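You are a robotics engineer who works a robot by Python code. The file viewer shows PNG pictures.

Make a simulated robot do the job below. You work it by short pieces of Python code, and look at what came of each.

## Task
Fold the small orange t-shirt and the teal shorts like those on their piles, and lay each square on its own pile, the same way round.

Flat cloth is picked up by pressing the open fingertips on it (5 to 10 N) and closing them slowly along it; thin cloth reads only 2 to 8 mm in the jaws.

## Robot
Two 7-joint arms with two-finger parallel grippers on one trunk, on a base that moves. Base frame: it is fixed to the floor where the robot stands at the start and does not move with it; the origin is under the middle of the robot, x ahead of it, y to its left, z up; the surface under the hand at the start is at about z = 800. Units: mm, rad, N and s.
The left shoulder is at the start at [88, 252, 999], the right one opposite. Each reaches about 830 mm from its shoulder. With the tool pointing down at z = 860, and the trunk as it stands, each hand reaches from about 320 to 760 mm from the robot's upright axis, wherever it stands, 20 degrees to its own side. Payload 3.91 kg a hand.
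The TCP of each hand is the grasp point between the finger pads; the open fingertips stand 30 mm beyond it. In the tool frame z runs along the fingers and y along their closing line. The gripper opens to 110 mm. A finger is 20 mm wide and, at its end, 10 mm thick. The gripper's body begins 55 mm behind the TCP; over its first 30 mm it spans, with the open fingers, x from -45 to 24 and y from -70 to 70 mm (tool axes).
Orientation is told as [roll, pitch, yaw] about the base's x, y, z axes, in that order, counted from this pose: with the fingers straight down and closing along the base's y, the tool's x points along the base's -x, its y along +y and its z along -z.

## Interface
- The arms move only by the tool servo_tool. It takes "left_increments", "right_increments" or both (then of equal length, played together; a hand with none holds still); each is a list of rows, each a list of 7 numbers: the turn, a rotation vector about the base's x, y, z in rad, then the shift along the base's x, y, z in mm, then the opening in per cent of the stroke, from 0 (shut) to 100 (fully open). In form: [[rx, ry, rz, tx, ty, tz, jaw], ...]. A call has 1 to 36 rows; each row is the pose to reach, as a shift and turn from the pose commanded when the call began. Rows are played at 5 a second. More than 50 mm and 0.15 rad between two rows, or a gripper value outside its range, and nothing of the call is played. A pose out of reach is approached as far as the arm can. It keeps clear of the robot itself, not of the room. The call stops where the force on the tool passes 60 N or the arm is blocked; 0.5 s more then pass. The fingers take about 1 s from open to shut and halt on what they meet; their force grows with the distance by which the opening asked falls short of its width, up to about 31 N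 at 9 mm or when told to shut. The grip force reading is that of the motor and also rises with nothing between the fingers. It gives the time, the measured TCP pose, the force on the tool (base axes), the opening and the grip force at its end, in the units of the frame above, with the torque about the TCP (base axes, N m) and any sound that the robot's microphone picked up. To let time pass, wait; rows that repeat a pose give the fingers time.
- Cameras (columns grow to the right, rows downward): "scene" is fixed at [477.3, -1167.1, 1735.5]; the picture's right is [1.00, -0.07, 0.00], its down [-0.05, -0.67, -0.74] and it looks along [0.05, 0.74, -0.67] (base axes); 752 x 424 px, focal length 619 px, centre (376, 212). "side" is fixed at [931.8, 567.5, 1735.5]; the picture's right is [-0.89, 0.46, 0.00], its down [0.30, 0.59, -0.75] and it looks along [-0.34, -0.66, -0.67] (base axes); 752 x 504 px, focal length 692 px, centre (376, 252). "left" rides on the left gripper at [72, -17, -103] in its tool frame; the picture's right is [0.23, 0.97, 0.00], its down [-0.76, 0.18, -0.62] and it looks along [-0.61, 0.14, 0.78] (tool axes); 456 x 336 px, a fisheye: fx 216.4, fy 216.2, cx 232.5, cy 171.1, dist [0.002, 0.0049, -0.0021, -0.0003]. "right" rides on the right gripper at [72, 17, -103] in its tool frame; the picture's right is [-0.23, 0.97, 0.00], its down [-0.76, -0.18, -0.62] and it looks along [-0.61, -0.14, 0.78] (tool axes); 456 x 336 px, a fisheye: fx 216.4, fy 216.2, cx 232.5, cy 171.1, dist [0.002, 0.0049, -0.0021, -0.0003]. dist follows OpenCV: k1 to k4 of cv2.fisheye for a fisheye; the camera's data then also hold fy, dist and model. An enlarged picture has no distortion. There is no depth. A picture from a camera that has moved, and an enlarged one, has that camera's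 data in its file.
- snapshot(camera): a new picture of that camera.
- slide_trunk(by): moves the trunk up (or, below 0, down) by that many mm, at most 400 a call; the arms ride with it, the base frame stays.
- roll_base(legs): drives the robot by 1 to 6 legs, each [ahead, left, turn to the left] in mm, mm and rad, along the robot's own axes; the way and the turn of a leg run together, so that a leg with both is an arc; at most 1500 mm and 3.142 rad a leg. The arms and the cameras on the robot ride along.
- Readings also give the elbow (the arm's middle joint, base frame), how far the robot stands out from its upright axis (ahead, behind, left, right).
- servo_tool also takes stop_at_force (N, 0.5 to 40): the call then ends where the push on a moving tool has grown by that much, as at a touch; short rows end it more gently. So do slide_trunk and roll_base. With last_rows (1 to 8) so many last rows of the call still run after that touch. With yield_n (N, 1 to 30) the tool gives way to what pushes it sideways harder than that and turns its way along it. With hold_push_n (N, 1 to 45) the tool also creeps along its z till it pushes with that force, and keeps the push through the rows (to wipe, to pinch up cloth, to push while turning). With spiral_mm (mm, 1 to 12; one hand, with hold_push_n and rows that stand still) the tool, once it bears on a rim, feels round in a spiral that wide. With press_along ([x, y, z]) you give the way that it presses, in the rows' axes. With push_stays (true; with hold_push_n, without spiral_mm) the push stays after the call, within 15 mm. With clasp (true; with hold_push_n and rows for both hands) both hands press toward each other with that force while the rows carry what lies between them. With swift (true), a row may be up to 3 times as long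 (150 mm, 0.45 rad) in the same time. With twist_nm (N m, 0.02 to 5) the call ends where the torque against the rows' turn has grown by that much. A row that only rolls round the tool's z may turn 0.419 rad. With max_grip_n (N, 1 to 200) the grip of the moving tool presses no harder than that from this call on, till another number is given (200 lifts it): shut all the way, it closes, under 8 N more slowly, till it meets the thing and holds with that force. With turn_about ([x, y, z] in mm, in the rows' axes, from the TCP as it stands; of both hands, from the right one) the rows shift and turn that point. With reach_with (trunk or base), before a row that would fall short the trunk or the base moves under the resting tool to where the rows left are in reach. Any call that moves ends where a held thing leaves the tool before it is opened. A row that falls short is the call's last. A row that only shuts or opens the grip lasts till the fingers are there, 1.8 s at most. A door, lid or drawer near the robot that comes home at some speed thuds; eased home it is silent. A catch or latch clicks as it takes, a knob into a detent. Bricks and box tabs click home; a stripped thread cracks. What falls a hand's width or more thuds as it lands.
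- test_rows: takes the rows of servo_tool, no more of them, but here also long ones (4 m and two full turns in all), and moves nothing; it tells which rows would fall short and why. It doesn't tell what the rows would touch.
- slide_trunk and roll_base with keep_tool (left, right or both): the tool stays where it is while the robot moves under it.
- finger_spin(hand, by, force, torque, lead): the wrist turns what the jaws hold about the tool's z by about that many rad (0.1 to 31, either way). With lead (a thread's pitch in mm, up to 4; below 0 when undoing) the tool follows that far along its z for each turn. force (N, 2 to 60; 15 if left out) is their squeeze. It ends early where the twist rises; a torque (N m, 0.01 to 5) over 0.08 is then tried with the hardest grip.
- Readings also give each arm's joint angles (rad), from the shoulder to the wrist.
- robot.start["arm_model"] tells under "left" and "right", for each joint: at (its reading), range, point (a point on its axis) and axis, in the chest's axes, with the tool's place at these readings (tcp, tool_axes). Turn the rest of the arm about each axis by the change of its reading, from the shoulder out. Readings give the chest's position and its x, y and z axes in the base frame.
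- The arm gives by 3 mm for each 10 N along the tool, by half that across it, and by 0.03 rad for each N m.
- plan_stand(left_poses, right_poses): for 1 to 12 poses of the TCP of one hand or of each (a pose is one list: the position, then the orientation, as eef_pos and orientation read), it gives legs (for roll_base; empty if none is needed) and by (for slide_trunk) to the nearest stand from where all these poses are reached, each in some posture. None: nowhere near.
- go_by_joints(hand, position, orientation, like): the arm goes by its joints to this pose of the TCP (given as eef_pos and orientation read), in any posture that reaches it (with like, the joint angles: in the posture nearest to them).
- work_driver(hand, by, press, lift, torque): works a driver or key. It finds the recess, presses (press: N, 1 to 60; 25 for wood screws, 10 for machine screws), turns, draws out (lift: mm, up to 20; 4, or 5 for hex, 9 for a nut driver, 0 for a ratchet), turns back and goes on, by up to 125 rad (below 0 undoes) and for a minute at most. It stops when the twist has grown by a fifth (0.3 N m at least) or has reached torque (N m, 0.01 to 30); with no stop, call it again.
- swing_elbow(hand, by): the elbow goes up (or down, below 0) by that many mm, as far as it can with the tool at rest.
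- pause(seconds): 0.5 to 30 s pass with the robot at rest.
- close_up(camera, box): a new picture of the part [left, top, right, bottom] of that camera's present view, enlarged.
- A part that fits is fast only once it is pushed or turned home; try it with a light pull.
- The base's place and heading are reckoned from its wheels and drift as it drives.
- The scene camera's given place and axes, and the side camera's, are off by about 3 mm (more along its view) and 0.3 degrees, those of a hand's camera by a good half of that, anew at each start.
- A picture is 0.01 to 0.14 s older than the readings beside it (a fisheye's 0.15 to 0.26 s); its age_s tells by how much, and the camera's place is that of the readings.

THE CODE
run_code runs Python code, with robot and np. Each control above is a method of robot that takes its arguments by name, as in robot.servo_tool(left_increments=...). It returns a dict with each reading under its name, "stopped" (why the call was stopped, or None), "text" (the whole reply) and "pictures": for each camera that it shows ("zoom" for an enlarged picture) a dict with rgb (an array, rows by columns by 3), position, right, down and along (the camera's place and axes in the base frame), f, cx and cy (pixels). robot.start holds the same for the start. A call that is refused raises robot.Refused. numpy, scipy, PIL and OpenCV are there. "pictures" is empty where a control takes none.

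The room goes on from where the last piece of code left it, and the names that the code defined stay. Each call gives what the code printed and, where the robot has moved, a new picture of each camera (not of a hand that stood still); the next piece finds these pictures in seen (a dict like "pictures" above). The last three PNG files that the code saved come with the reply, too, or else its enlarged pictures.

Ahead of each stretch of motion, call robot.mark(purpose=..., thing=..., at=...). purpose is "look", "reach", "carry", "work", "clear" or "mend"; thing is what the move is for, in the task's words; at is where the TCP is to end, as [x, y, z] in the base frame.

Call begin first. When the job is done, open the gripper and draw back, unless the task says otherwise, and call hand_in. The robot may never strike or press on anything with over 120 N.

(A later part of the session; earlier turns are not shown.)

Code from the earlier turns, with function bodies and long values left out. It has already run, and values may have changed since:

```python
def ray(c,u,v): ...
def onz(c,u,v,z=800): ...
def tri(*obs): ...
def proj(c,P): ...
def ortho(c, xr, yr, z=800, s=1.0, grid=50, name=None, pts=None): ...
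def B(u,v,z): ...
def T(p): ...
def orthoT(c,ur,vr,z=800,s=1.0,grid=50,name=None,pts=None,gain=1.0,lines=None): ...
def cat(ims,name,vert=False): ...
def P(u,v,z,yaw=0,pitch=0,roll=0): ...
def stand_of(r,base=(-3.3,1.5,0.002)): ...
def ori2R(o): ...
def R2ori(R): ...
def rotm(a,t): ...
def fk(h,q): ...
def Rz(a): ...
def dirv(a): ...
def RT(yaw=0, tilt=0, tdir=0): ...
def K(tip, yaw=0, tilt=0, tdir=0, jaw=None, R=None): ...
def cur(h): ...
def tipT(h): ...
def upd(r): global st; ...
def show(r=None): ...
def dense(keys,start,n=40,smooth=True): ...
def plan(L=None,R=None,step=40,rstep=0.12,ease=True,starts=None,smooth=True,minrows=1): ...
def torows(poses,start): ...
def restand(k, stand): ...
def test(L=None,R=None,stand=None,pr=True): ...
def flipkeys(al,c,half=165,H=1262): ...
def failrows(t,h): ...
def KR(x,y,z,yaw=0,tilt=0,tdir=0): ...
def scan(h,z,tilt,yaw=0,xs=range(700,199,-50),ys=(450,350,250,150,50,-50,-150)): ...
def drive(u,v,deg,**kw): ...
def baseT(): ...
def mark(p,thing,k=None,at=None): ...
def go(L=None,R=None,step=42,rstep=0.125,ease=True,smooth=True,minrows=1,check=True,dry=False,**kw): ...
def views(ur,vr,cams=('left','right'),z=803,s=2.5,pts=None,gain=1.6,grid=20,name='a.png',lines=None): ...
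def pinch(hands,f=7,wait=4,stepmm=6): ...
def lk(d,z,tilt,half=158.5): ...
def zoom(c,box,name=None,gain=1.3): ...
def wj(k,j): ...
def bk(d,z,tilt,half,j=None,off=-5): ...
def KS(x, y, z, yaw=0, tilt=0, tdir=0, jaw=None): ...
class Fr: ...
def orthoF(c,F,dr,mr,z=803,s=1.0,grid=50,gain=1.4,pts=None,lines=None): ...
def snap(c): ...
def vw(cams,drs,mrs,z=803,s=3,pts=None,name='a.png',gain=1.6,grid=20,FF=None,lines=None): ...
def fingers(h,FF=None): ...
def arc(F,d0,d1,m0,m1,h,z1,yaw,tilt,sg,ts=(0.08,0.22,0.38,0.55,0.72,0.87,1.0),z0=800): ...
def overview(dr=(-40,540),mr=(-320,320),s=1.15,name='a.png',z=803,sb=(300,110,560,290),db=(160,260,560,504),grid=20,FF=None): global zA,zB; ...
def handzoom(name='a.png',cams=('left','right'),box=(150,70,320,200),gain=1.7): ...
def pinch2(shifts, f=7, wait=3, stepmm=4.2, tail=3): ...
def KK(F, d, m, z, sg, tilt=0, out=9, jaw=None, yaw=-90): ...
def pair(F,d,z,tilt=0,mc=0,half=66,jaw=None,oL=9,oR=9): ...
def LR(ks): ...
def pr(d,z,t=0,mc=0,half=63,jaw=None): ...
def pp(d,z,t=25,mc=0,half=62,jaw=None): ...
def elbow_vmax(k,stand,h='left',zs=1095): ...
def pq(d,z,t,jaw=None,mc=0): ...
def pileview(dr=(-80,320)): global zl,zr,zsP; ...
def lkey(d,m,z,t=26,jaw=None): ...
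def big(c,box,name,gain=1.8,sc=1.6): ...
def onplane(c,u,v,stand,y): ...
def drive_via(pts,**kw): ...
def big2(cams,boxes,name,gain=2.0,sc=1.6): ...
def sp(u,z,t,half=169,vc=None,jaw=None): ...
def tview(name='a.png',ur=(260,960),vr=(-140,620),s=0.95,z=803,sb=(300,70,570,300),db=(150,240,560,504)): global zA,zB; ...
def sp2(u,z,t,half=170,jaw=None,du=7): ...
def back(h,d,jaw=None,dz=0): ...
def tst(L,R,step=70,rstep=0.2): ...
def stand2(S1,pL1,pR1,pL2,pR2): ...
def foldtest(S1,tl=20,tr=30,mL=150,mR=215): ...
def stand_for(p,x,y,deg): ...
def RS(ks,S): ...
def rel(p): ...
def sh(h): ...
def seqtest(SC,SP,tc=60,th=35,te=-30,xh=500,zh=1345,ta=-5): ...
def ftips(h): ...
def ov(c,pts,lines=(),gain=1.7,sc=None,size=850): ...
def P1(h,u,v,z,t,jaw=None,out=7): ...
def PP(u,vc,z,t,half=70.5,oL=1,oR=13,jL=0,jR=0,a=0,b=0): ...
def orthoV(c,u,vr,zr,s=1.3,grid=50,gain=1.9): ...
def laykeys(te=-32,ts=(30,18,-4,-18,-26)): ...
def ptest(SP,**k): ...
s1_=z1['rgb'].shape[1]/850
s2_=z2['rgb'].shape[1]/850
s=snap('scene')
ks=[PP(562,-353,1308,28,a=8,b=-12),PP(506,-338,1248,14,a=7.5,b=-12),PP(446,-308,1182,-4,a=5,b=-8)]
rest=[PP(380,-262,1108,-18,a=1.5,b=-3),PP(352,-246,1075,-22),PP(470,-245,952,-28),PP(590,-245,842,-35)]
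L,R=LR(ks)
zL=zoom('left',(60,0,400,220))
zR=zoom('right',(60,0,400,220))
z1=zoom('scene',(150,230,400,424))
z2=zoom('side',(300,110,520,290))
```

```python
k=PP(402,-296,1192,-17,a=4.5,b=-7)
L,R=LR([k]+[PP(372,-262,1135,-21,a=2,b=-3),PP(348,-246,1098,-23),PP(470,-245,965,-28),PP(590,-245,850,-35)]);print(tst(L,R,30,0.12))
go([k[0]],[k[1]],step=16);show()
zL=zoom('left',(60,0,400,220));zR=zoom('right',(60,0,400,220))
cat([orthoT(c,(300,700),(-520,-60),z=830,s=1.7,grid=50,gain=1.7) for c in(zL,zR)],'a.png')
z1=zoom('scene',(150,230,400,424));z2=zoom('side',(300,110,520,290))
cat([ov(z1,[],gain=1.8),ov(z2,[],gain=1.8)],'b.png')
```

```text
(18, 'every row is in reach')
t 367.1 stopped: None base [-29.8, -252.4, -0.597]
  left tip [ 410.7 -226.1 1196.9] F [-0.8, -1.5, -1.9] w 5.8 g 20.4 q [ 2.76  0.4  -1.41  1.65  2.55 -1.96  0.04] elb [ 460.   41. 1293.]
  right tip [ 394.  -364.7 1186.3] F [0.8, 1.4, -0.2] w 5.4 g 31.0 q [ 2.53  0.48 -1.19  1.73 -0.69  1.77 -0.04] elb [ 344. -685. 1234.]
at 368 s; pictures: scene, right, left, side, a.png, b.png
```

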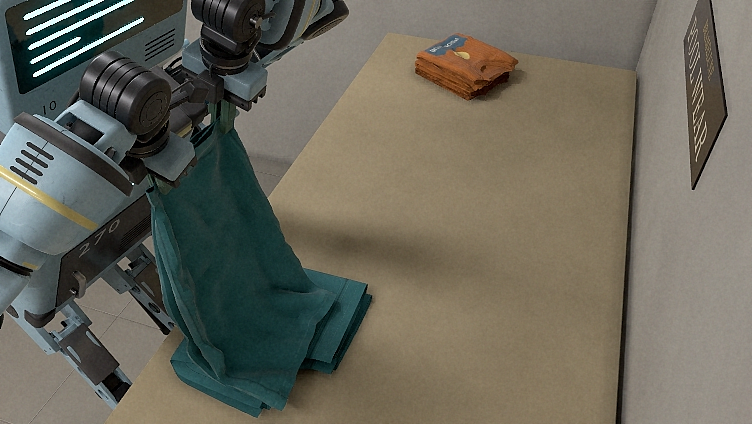

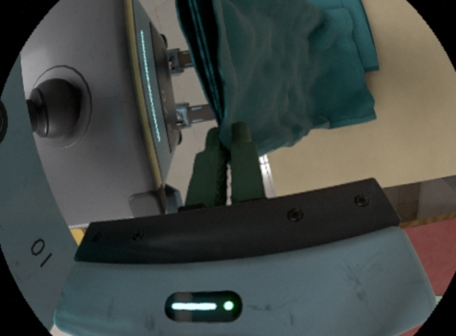

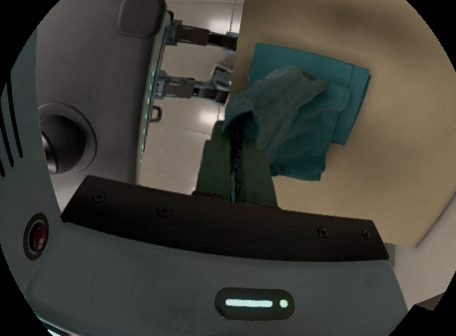

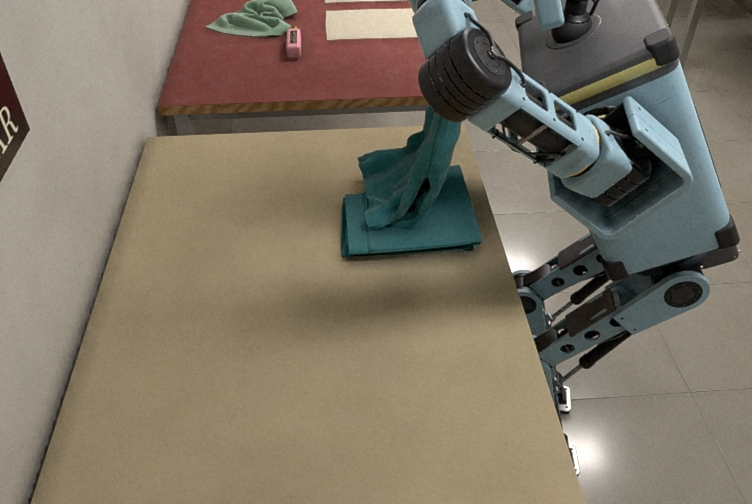

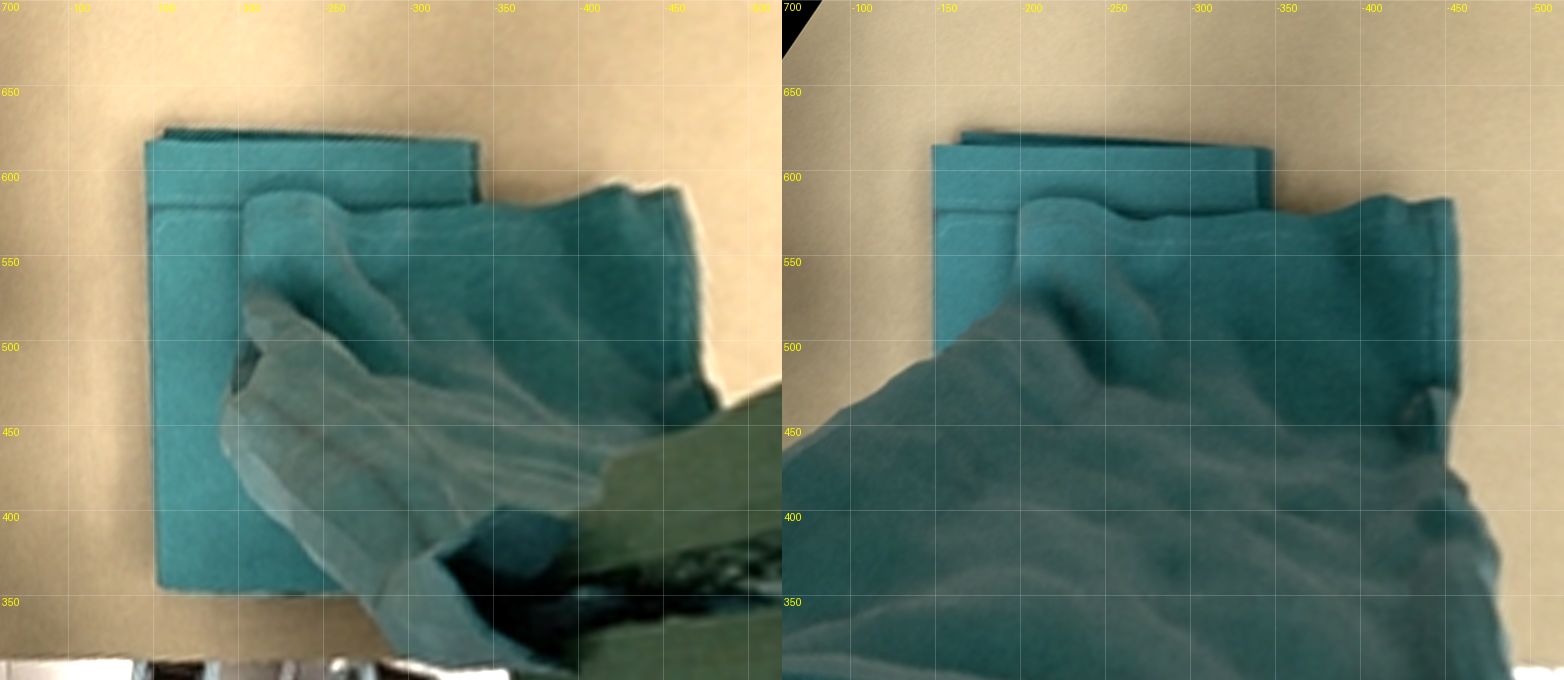

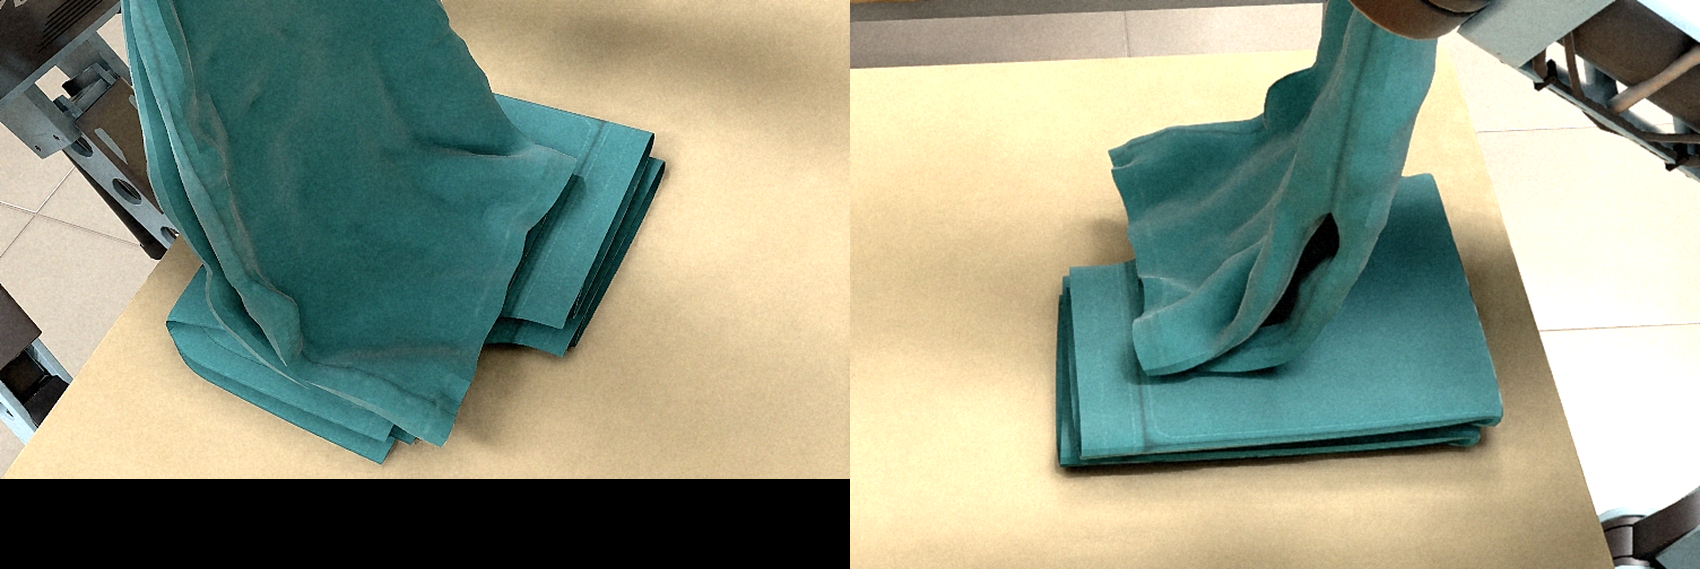

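```python
k=PP(400,-292,1210,-19,a=4,b=-6)
L,R=LR([k]+[PP(385,-268,1150,-21,a=2,b=-3),PP(348,-246,1098,-23),PP(470,-245,965,-28),PP(590,-245,850,-35)]);print(tst(L,R,30,0.12))
go([k[0]],[k[1]],step=8);show()
zL=zoom('left',(60,0,400,220));zR=zoom('right',(60,0,400,220))
cat([orthoT(c,(300,700),(-520,-60),z=830,s=1.7,grid=50,gain=1.7) for c in(zL,zR)],'a.png')
z1=zoom('scene',(150,230,400,424));z2=zoom('side',(300,110,520,290))
cat([ov(z1,[],gain=1.8),ov(z2,[],gain=1.8)],'b.png')
```

```text
(18, 'every row is in reach')
t 368.7 stopped: None base [-29.8, -252.4, -0.597]
  left tip [ 407.6 -222.8 1215.4] F [-0.9, -2.5, -1.5] w 5.8 g 21.2 q [ 2.77  0.39 -1.4   1.6   2.6  -2.    0.05] elb [ 457.   39. 1296.]
  right tip [ 392.6 -362.4 1204.8] F [1.6, 2.4, -0.3] w 5.4 g 30.7 q [ 2.56  0.44 -1.18  1.66 -0.65  1.82 -0.04] elb [ 347. -673. 1243.]
at 370 s; pictures: scene, right, left, side, a.png, b.png
```

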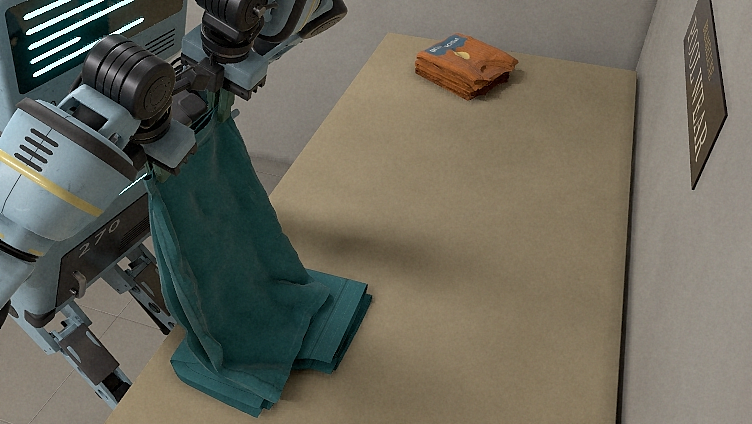

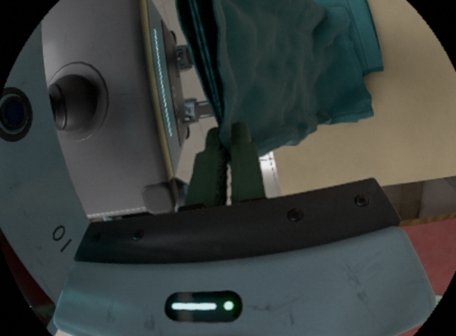

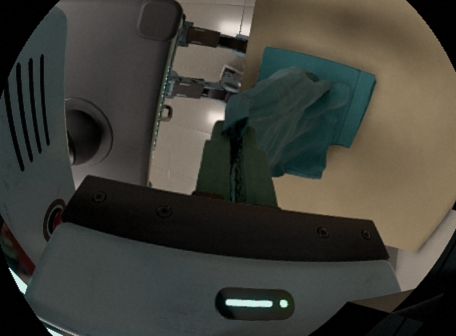

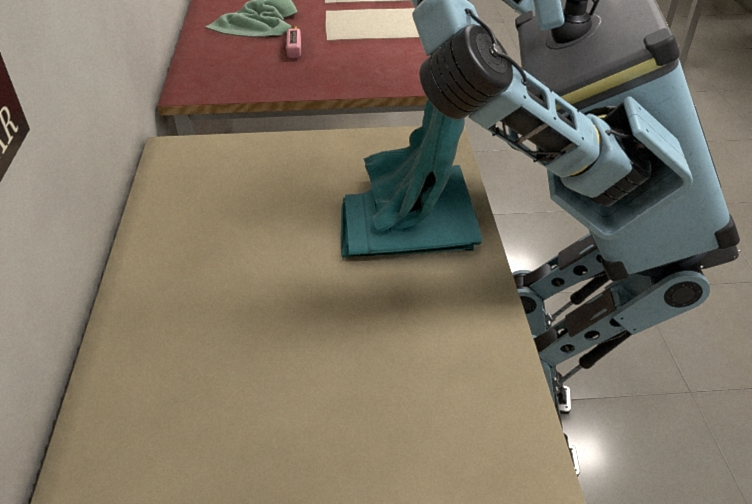

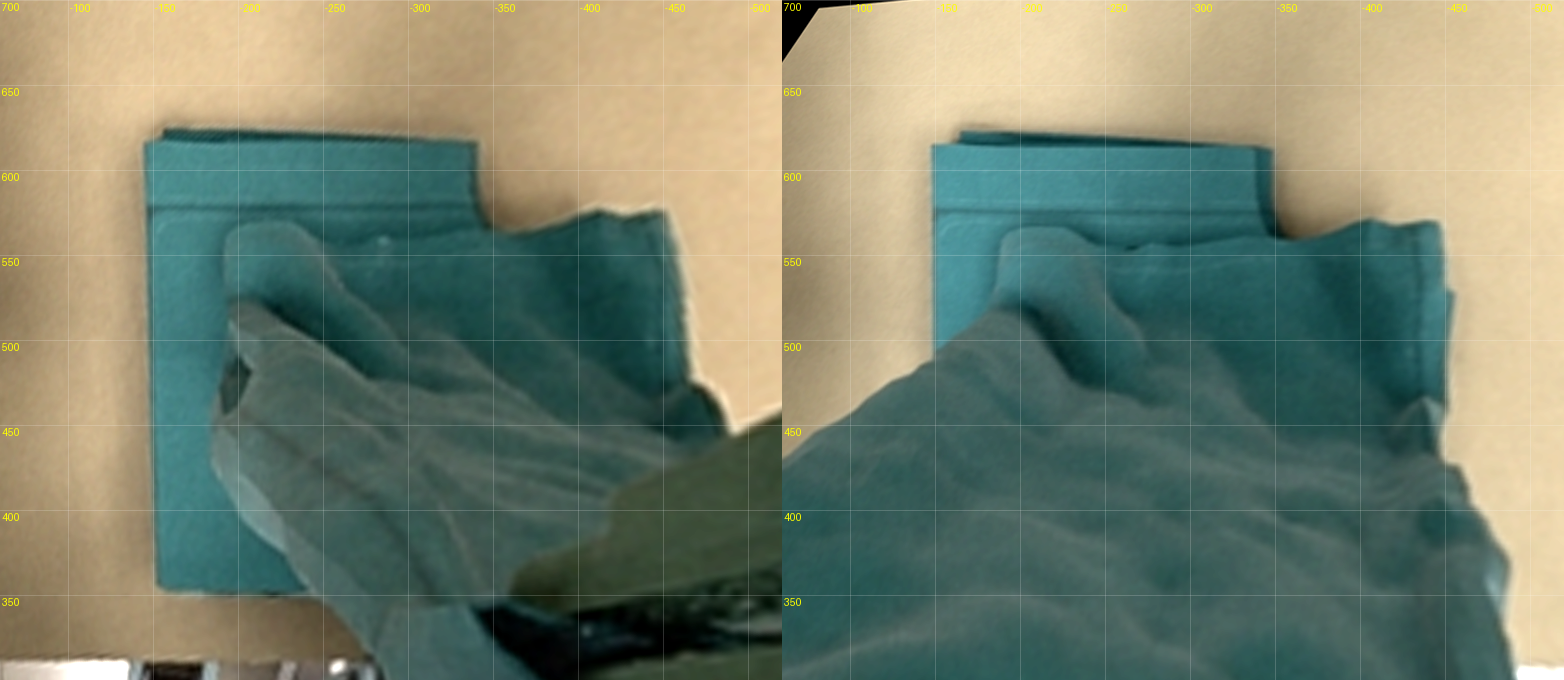

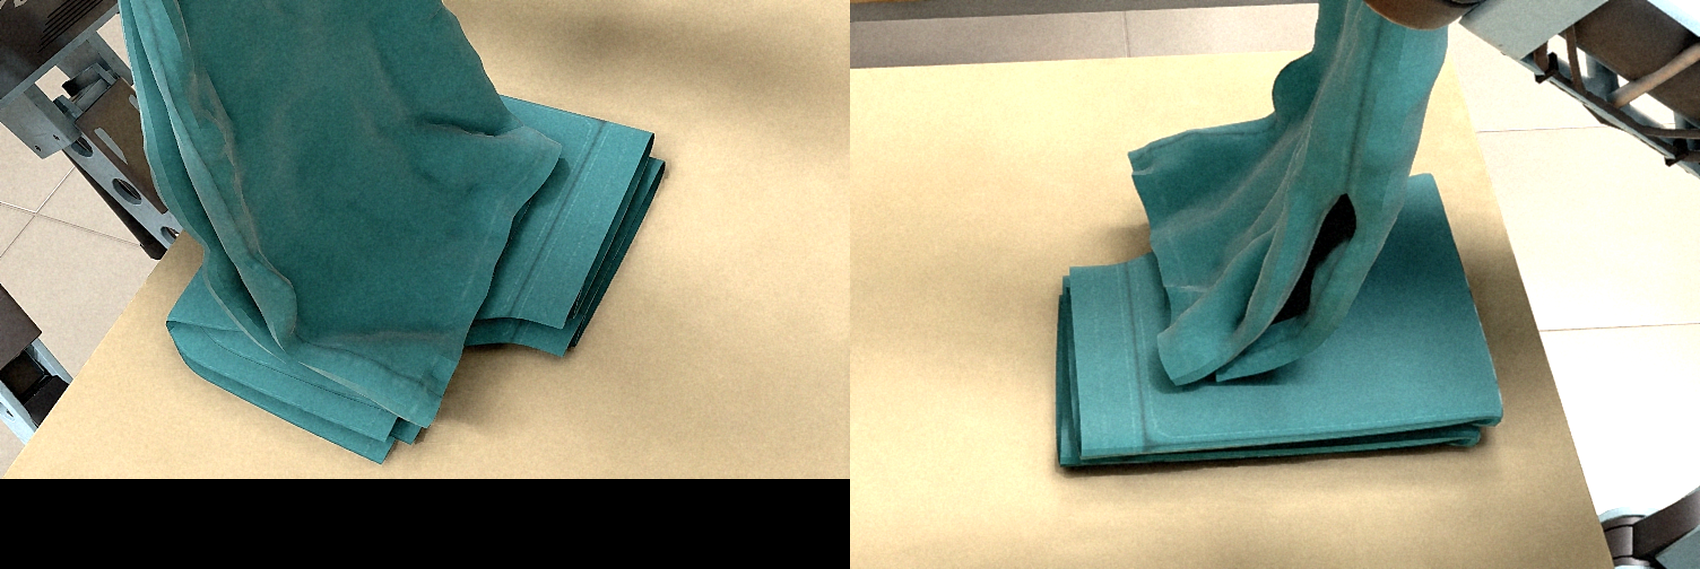

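```python
ks=[PP(388,-268,1150,-20,half=69.5,a=2,b=-3),PP(352,-244,1092,-22,half=69.5)]
L,R=LR(ks);go(L,R,step=22);show()
zL=zoom('left',(60,0,400,220));zR=zoom('right',(60,0,400,220))
cat([orthoT(c,(300,700),(-520,-60),z=830,s=1.7,grid=50,gain=1.7) for c in(zL,zR)],'a.png')
z1=zoom('scene',(130,220,400,424));z2=zoom('side',(320,110,540,290))
cat([ov(z1,[],gain=1.8),ov(z2,[],gain=1.8)],'b.png')
```

```text
t 371.9 stopped: None base [-29.8, -252.5, -0.597]
  left tip [ 351.9 -174.2 1091.5] F [-0.9, -0.6, -0.7] w 5.8 g 21.0 q [ 2.58  0.7  -1.39  2.18  2.54 -1.64  0.24] elb [ 468.  129. 1227.]
  right tip [ 351.6 -314.  1092.2] F [0.1, 0.7, -0.2] w 5.4 g 31.2 q [ 2.42  0.36 -1.29  1.94 -0.74  1.61  0.  ] elb [ 378. -654. 1204.]
at 372 s; pictures: scene, right, left, side, a.png, b.png
```

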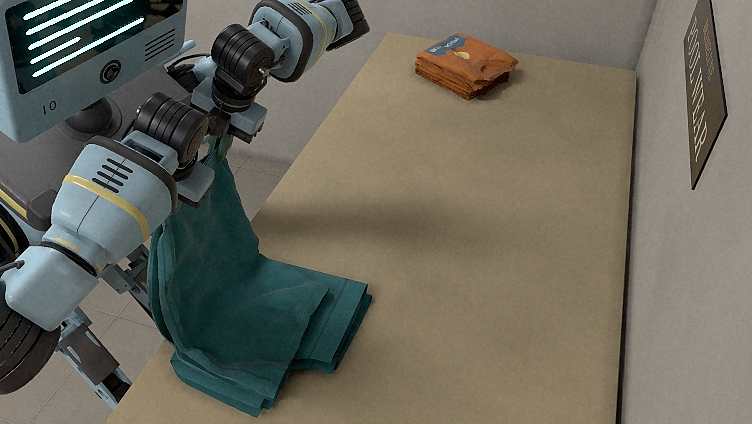

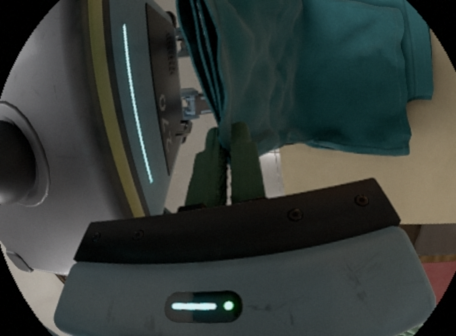

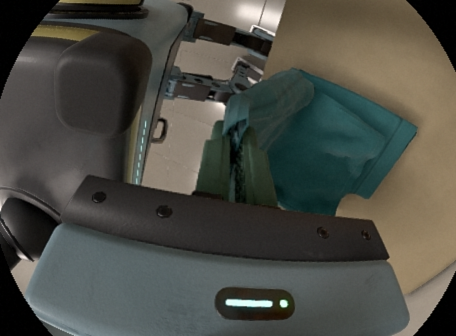

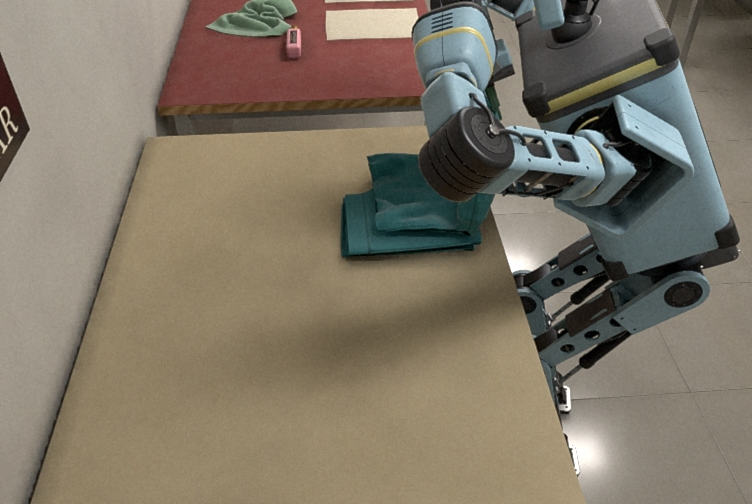

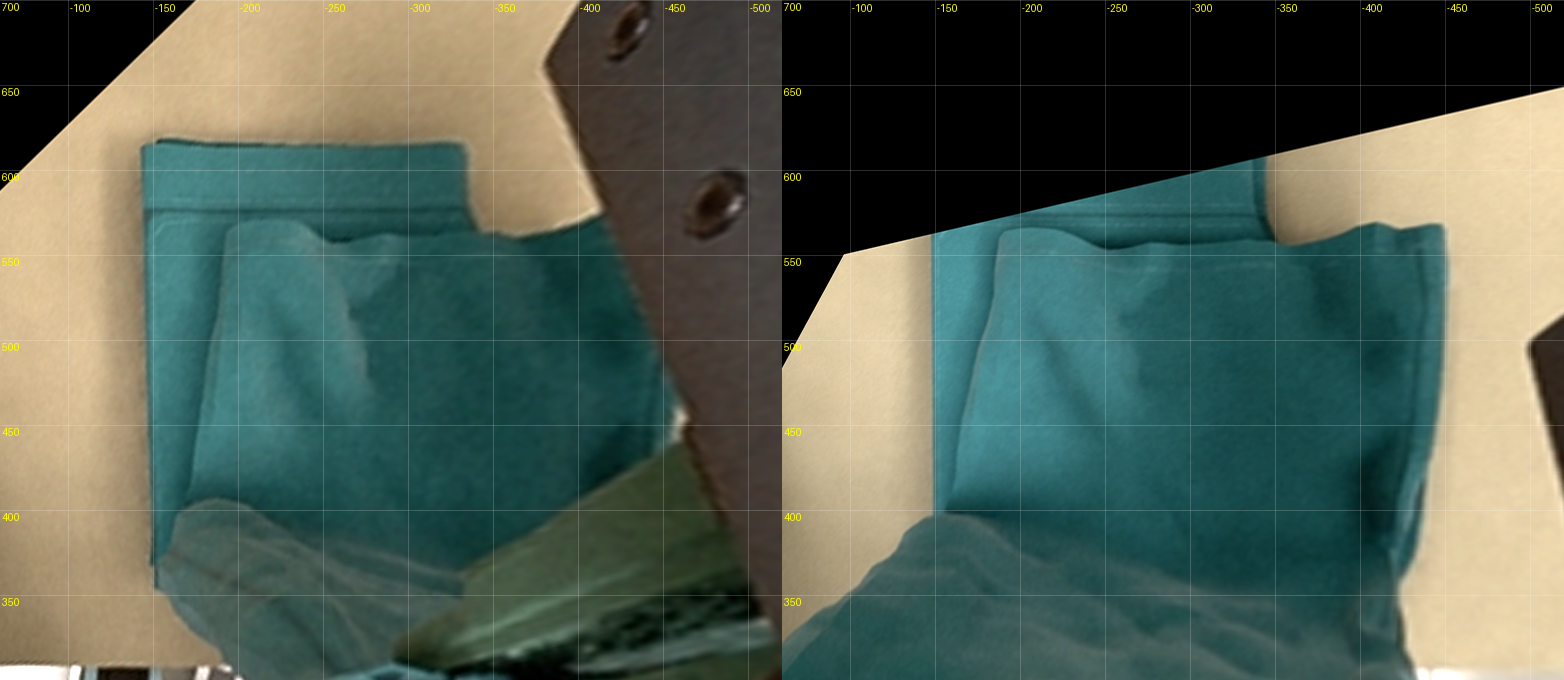

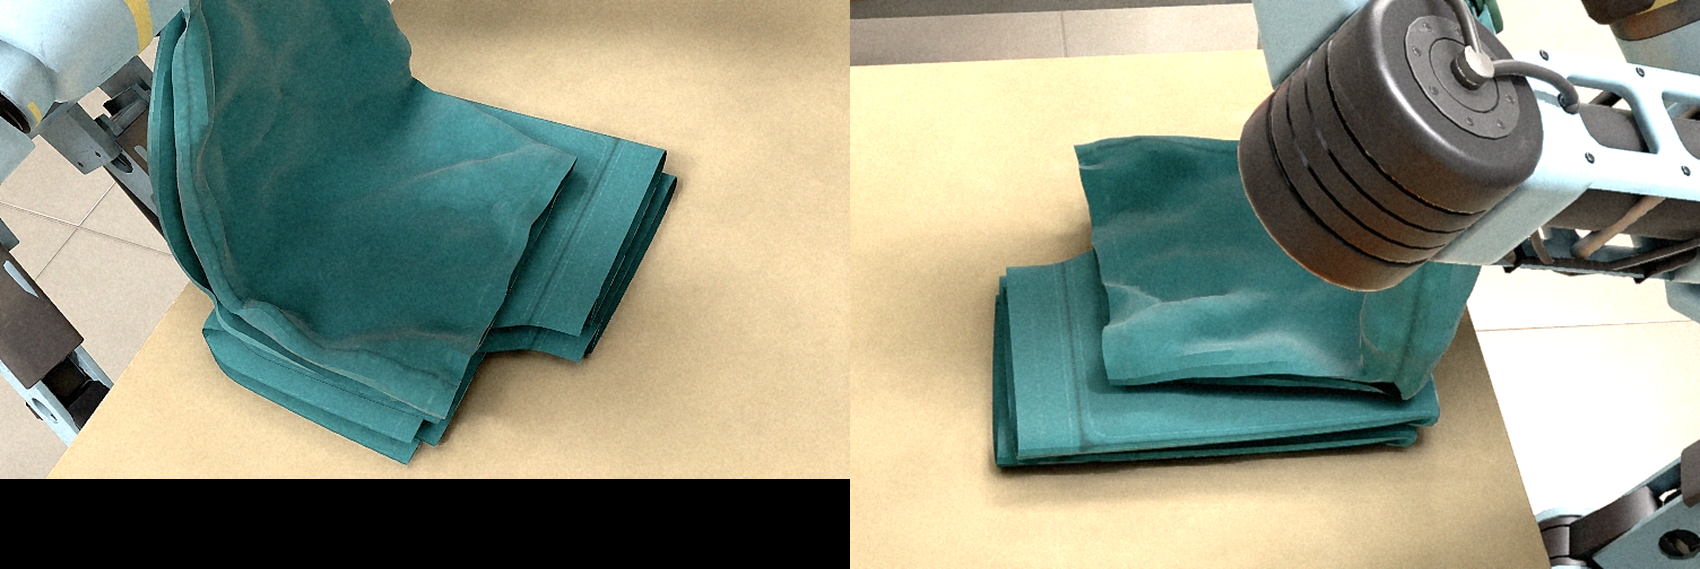

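```python
ks=[PP(397,-244,1062,-24,half=69.5),PP(462,-244,995,-28,half=69.5),PP(525,-244,926,-33,half=69.5),PP(568,-244,876,-37,half=69.5)]
L,R=LR(ks+[PP(595,-244,852,-40,half=69.5)]);print(tst(L,R,30,0.12))
mark('work','teal shorts',PP(590,-244,852,-38)[1])
L,R=LR(ks);go(L,R,step=26);show()
zL=snap('left');zR=snap('right')
cat([orthoT(c,(300,700),(-520,-60),z=838,s=1.7,grid=50,gain=1.7) for c in(zL,zR)],'a.png')
z1=zoom('scene',(130,220,400,424));z2=zoom('side',(320,110,540,290))
cat([ov(z1,[],gain=1.8),ov(z2,[],gain=1.8)],'b.png')
```

```text
(12, 'right hand would fall short: row 12 (row 12: joint 6 at its end (1 is at the shoulder); short by 13.0 mm and 0.017 rad; the last pose is in reach with the trunk moved by -100.0 mm; with reach_with the robot looks for a place from which the rows are in reach)')
t 375.6 stopped: None base [-29.9, -252.4, -0.597]
  left tip [ 567.5 -174.1  876.5] F [-0.7, 0.3, -0.6] w 5.8 g 21.1 q [ 2.07  0.56 -1.65  1.4   2.13 -1.78 -0.49] elb [ 518.   78. 1083.]
  right tip [ 568.1 -313.3  876.1] F [-0.5, -0.1, 0.1] w 5.4 g 30.9 q [ 2.01 -0.07 -1.57  0.75 -1.05  1.88 -0.79] elb [ 431. -518. 1066.]
at 376 s; pictures: scene, right, left, side, a.png, b.png
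```

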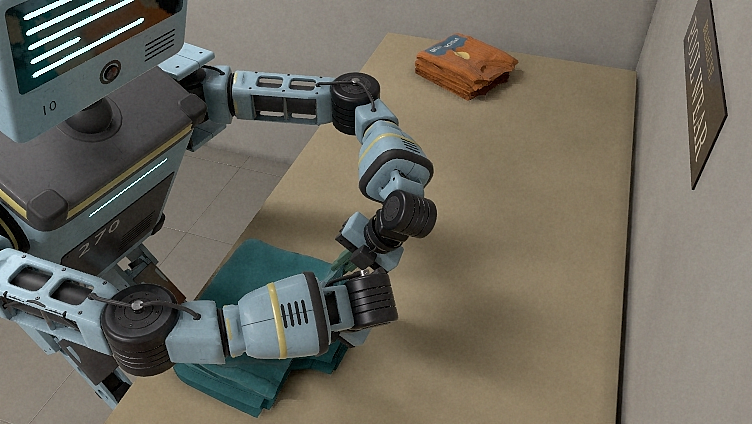

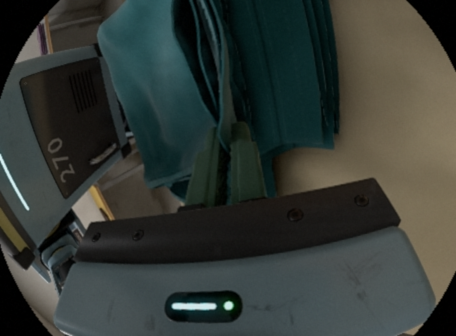

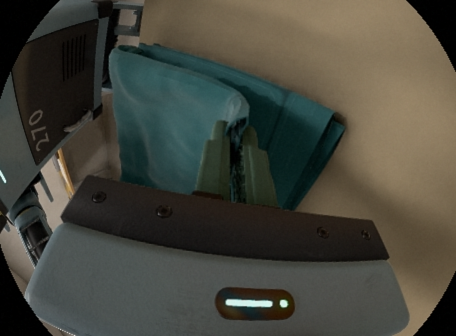

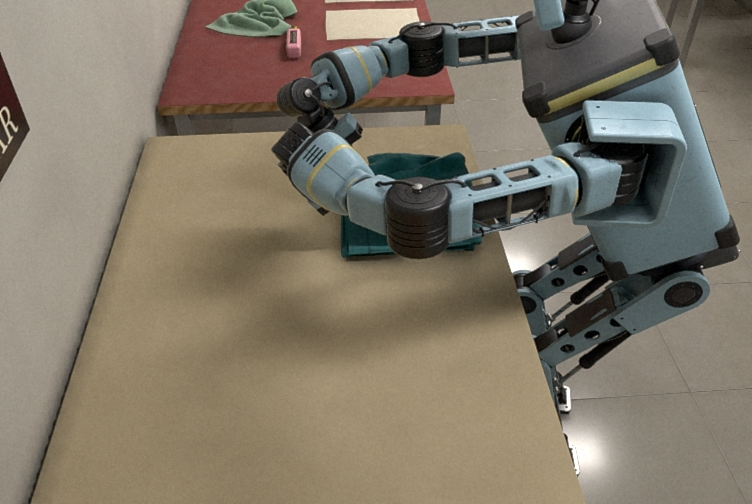

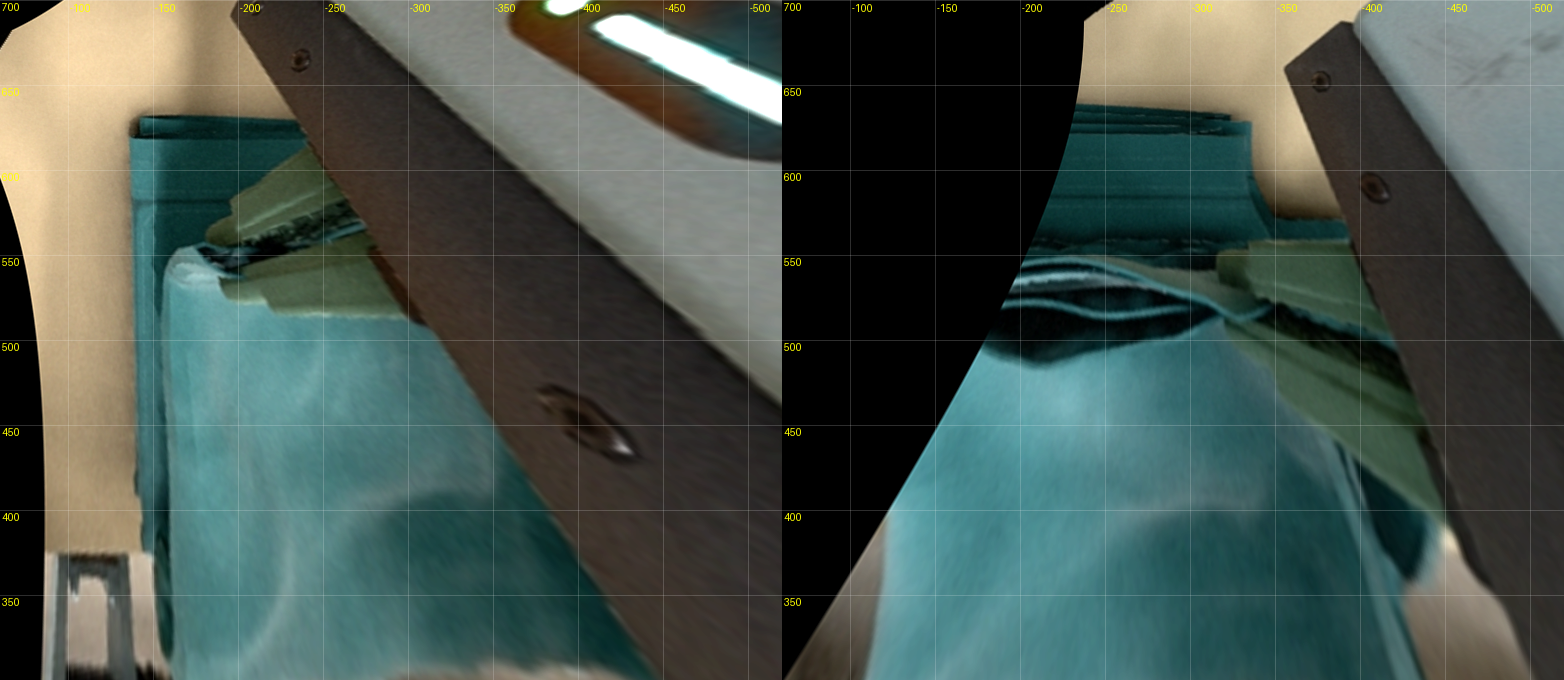

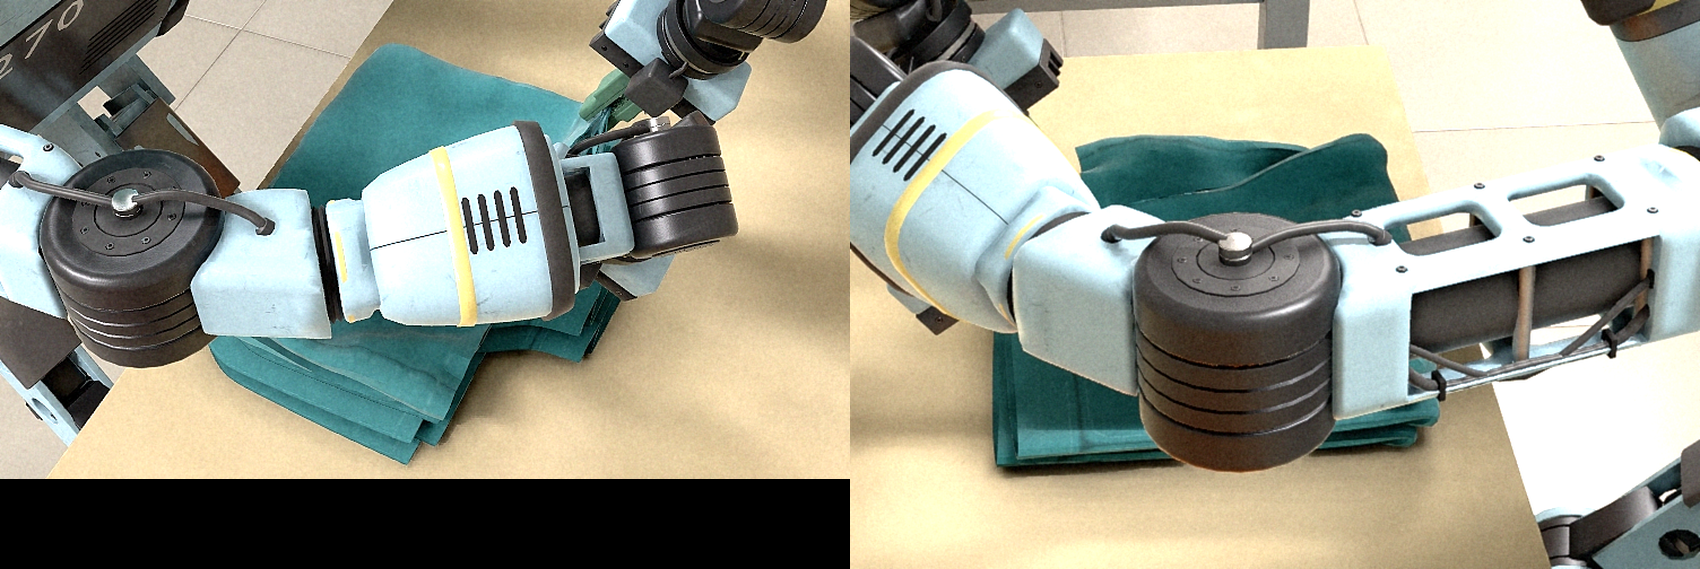

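```python
z4=zoom('left',(90,30,360,220));z3=zoom('right',(80,0,360,220))
cat([orthoT(c,(500,680),(-400,-100),z=822,s=2.8,grid=20,gain=2.2) for c in(z4,z3)],'a.png')
cat([ov(z4,[],gain=2.2),ov(z3,[],gain=2.2)],'b.png')
z2=zoom('side',(420,130,510,270));z1=zoom('scene',(160,220,330,424))
cat([ov(z1,[],gain=2),ov(z2,[],gain=2)],'c.png')
print(T(z4['position']).round(),T(z3['position']).round())
```

```text
[633. -99. 993.] [ 670. -273.  983.]
at 376 s; pictures: a.png, b.png, c.png
```

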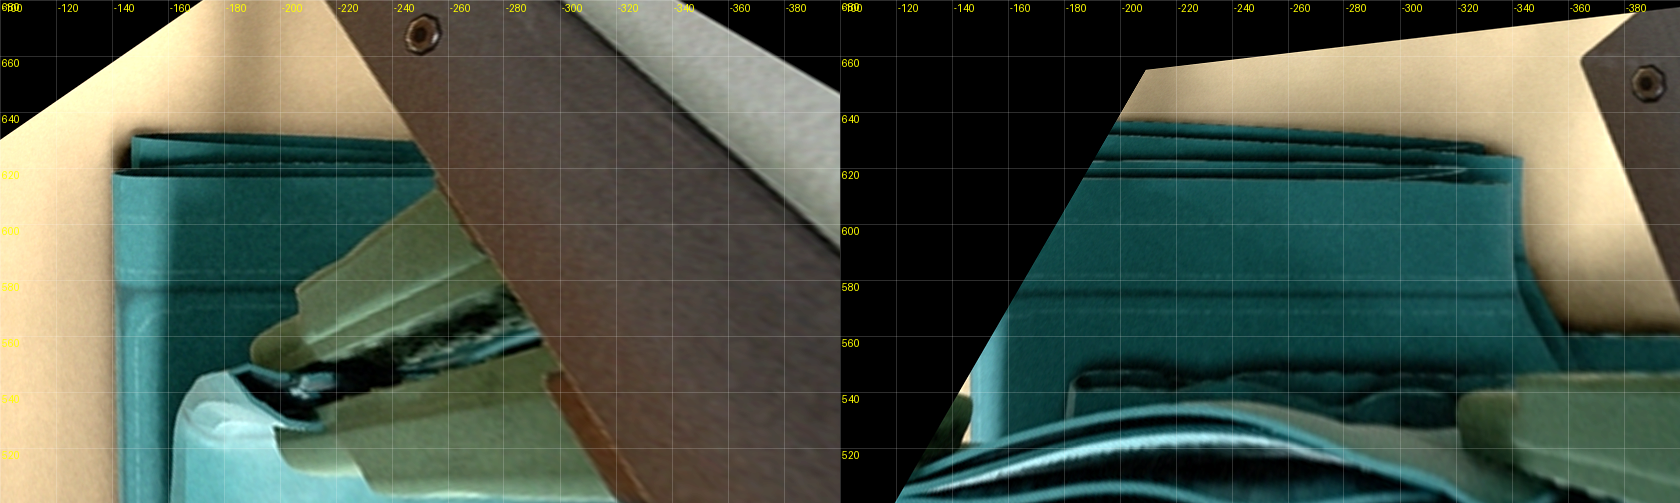

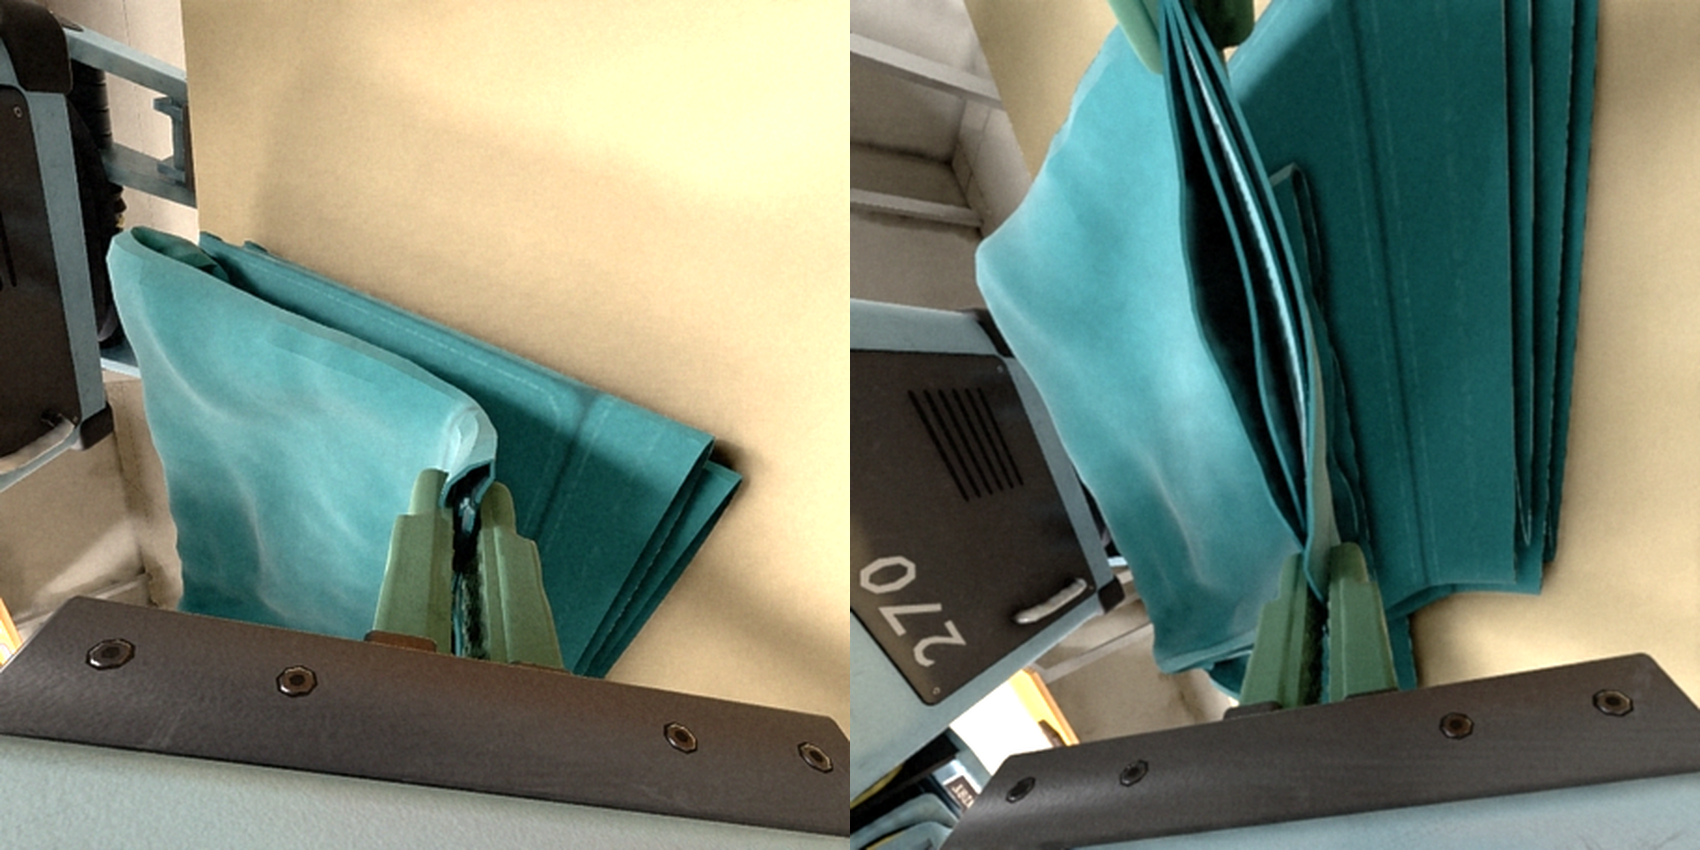

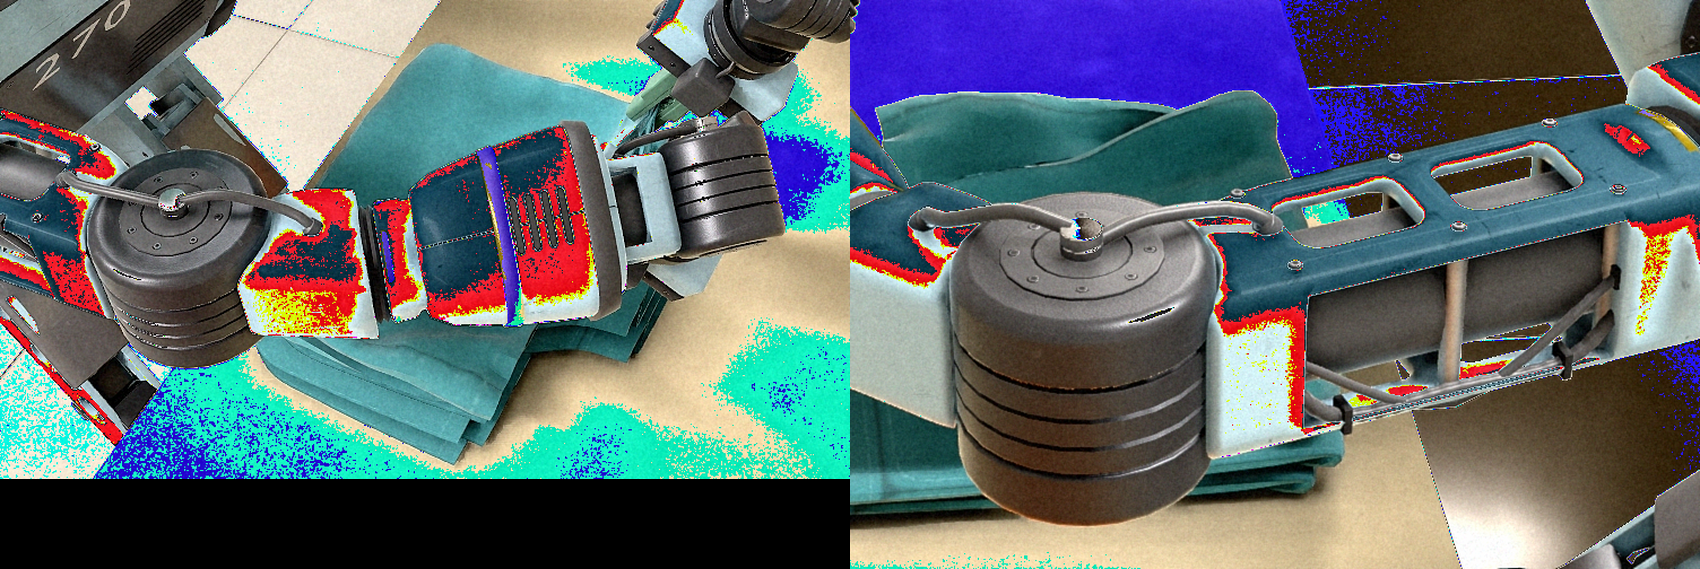

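```python
s4=z4['rgb'].shape[1]/850;s3=z3['rgb'].shape[1]/850;s1_=z1['rgb'].shape[1]/850
r=tri((z4,122*s4,238*s4),(z3,130*s3,250*s3),(z1,428*s1_,46*s1_));print(T(r[0]).round(),r[1])
kf=PP(589,-242,846,-34,half=69.5)
rel_=[PP(594,-242,855,-30,half=69.5,jL=50,jR=50),PP(625,-242,864,-20,half=72,jL=50,jR=50),PP(635,-242,930,-8,half=85,jL=50,jR=50)]
L,R=LR([kf]+rel_);print(tst(L,R,15,0.08))
go([kf[0]],[kf[1]],step=10,stop_at_force=4);show()
z4=zoom('left',(90,30,360,220));z3=zoom('right',(80,0,360,220))
cat([ov(z4,[],gain=2.2),ov(z3,[],gain=2.2)],'b.png')
z2=zoom('side',(330,130,510,270));z1=zoom('scene',(160,220,330,424))
cat([ov(z1,[],gain=1.9),ov(z2,[],gain=1.9)],'c.png')
```

```text
[ 373. -147.  873.] [2.5, 1.3, 2.7]
(11, 'every row is in reach')
t 377.6 stopped: None base [-29.8, -252.4, -0.597]
  left tip [ 589.4 -172.8  846.6] F [-1.1, 0.3, 0.0] w 5.8 g 21.3 q [ 2.04  0.53 -1.68  1.31  2.07 -1.74 -0.57] elb [ 519.   68. 1073.]
  right tip [ 589.1 -312.4  845.7] F [-0.6, -0.2, 1.1] w 5.4 g 30.9 q [ 1.98 -0.15 -1.6   0.57 -1.12  1.85 -0.92] elb [ 430. -491. 1056.]
at 378 s; pictures: scene, right, left, side, b.png, c.png
```

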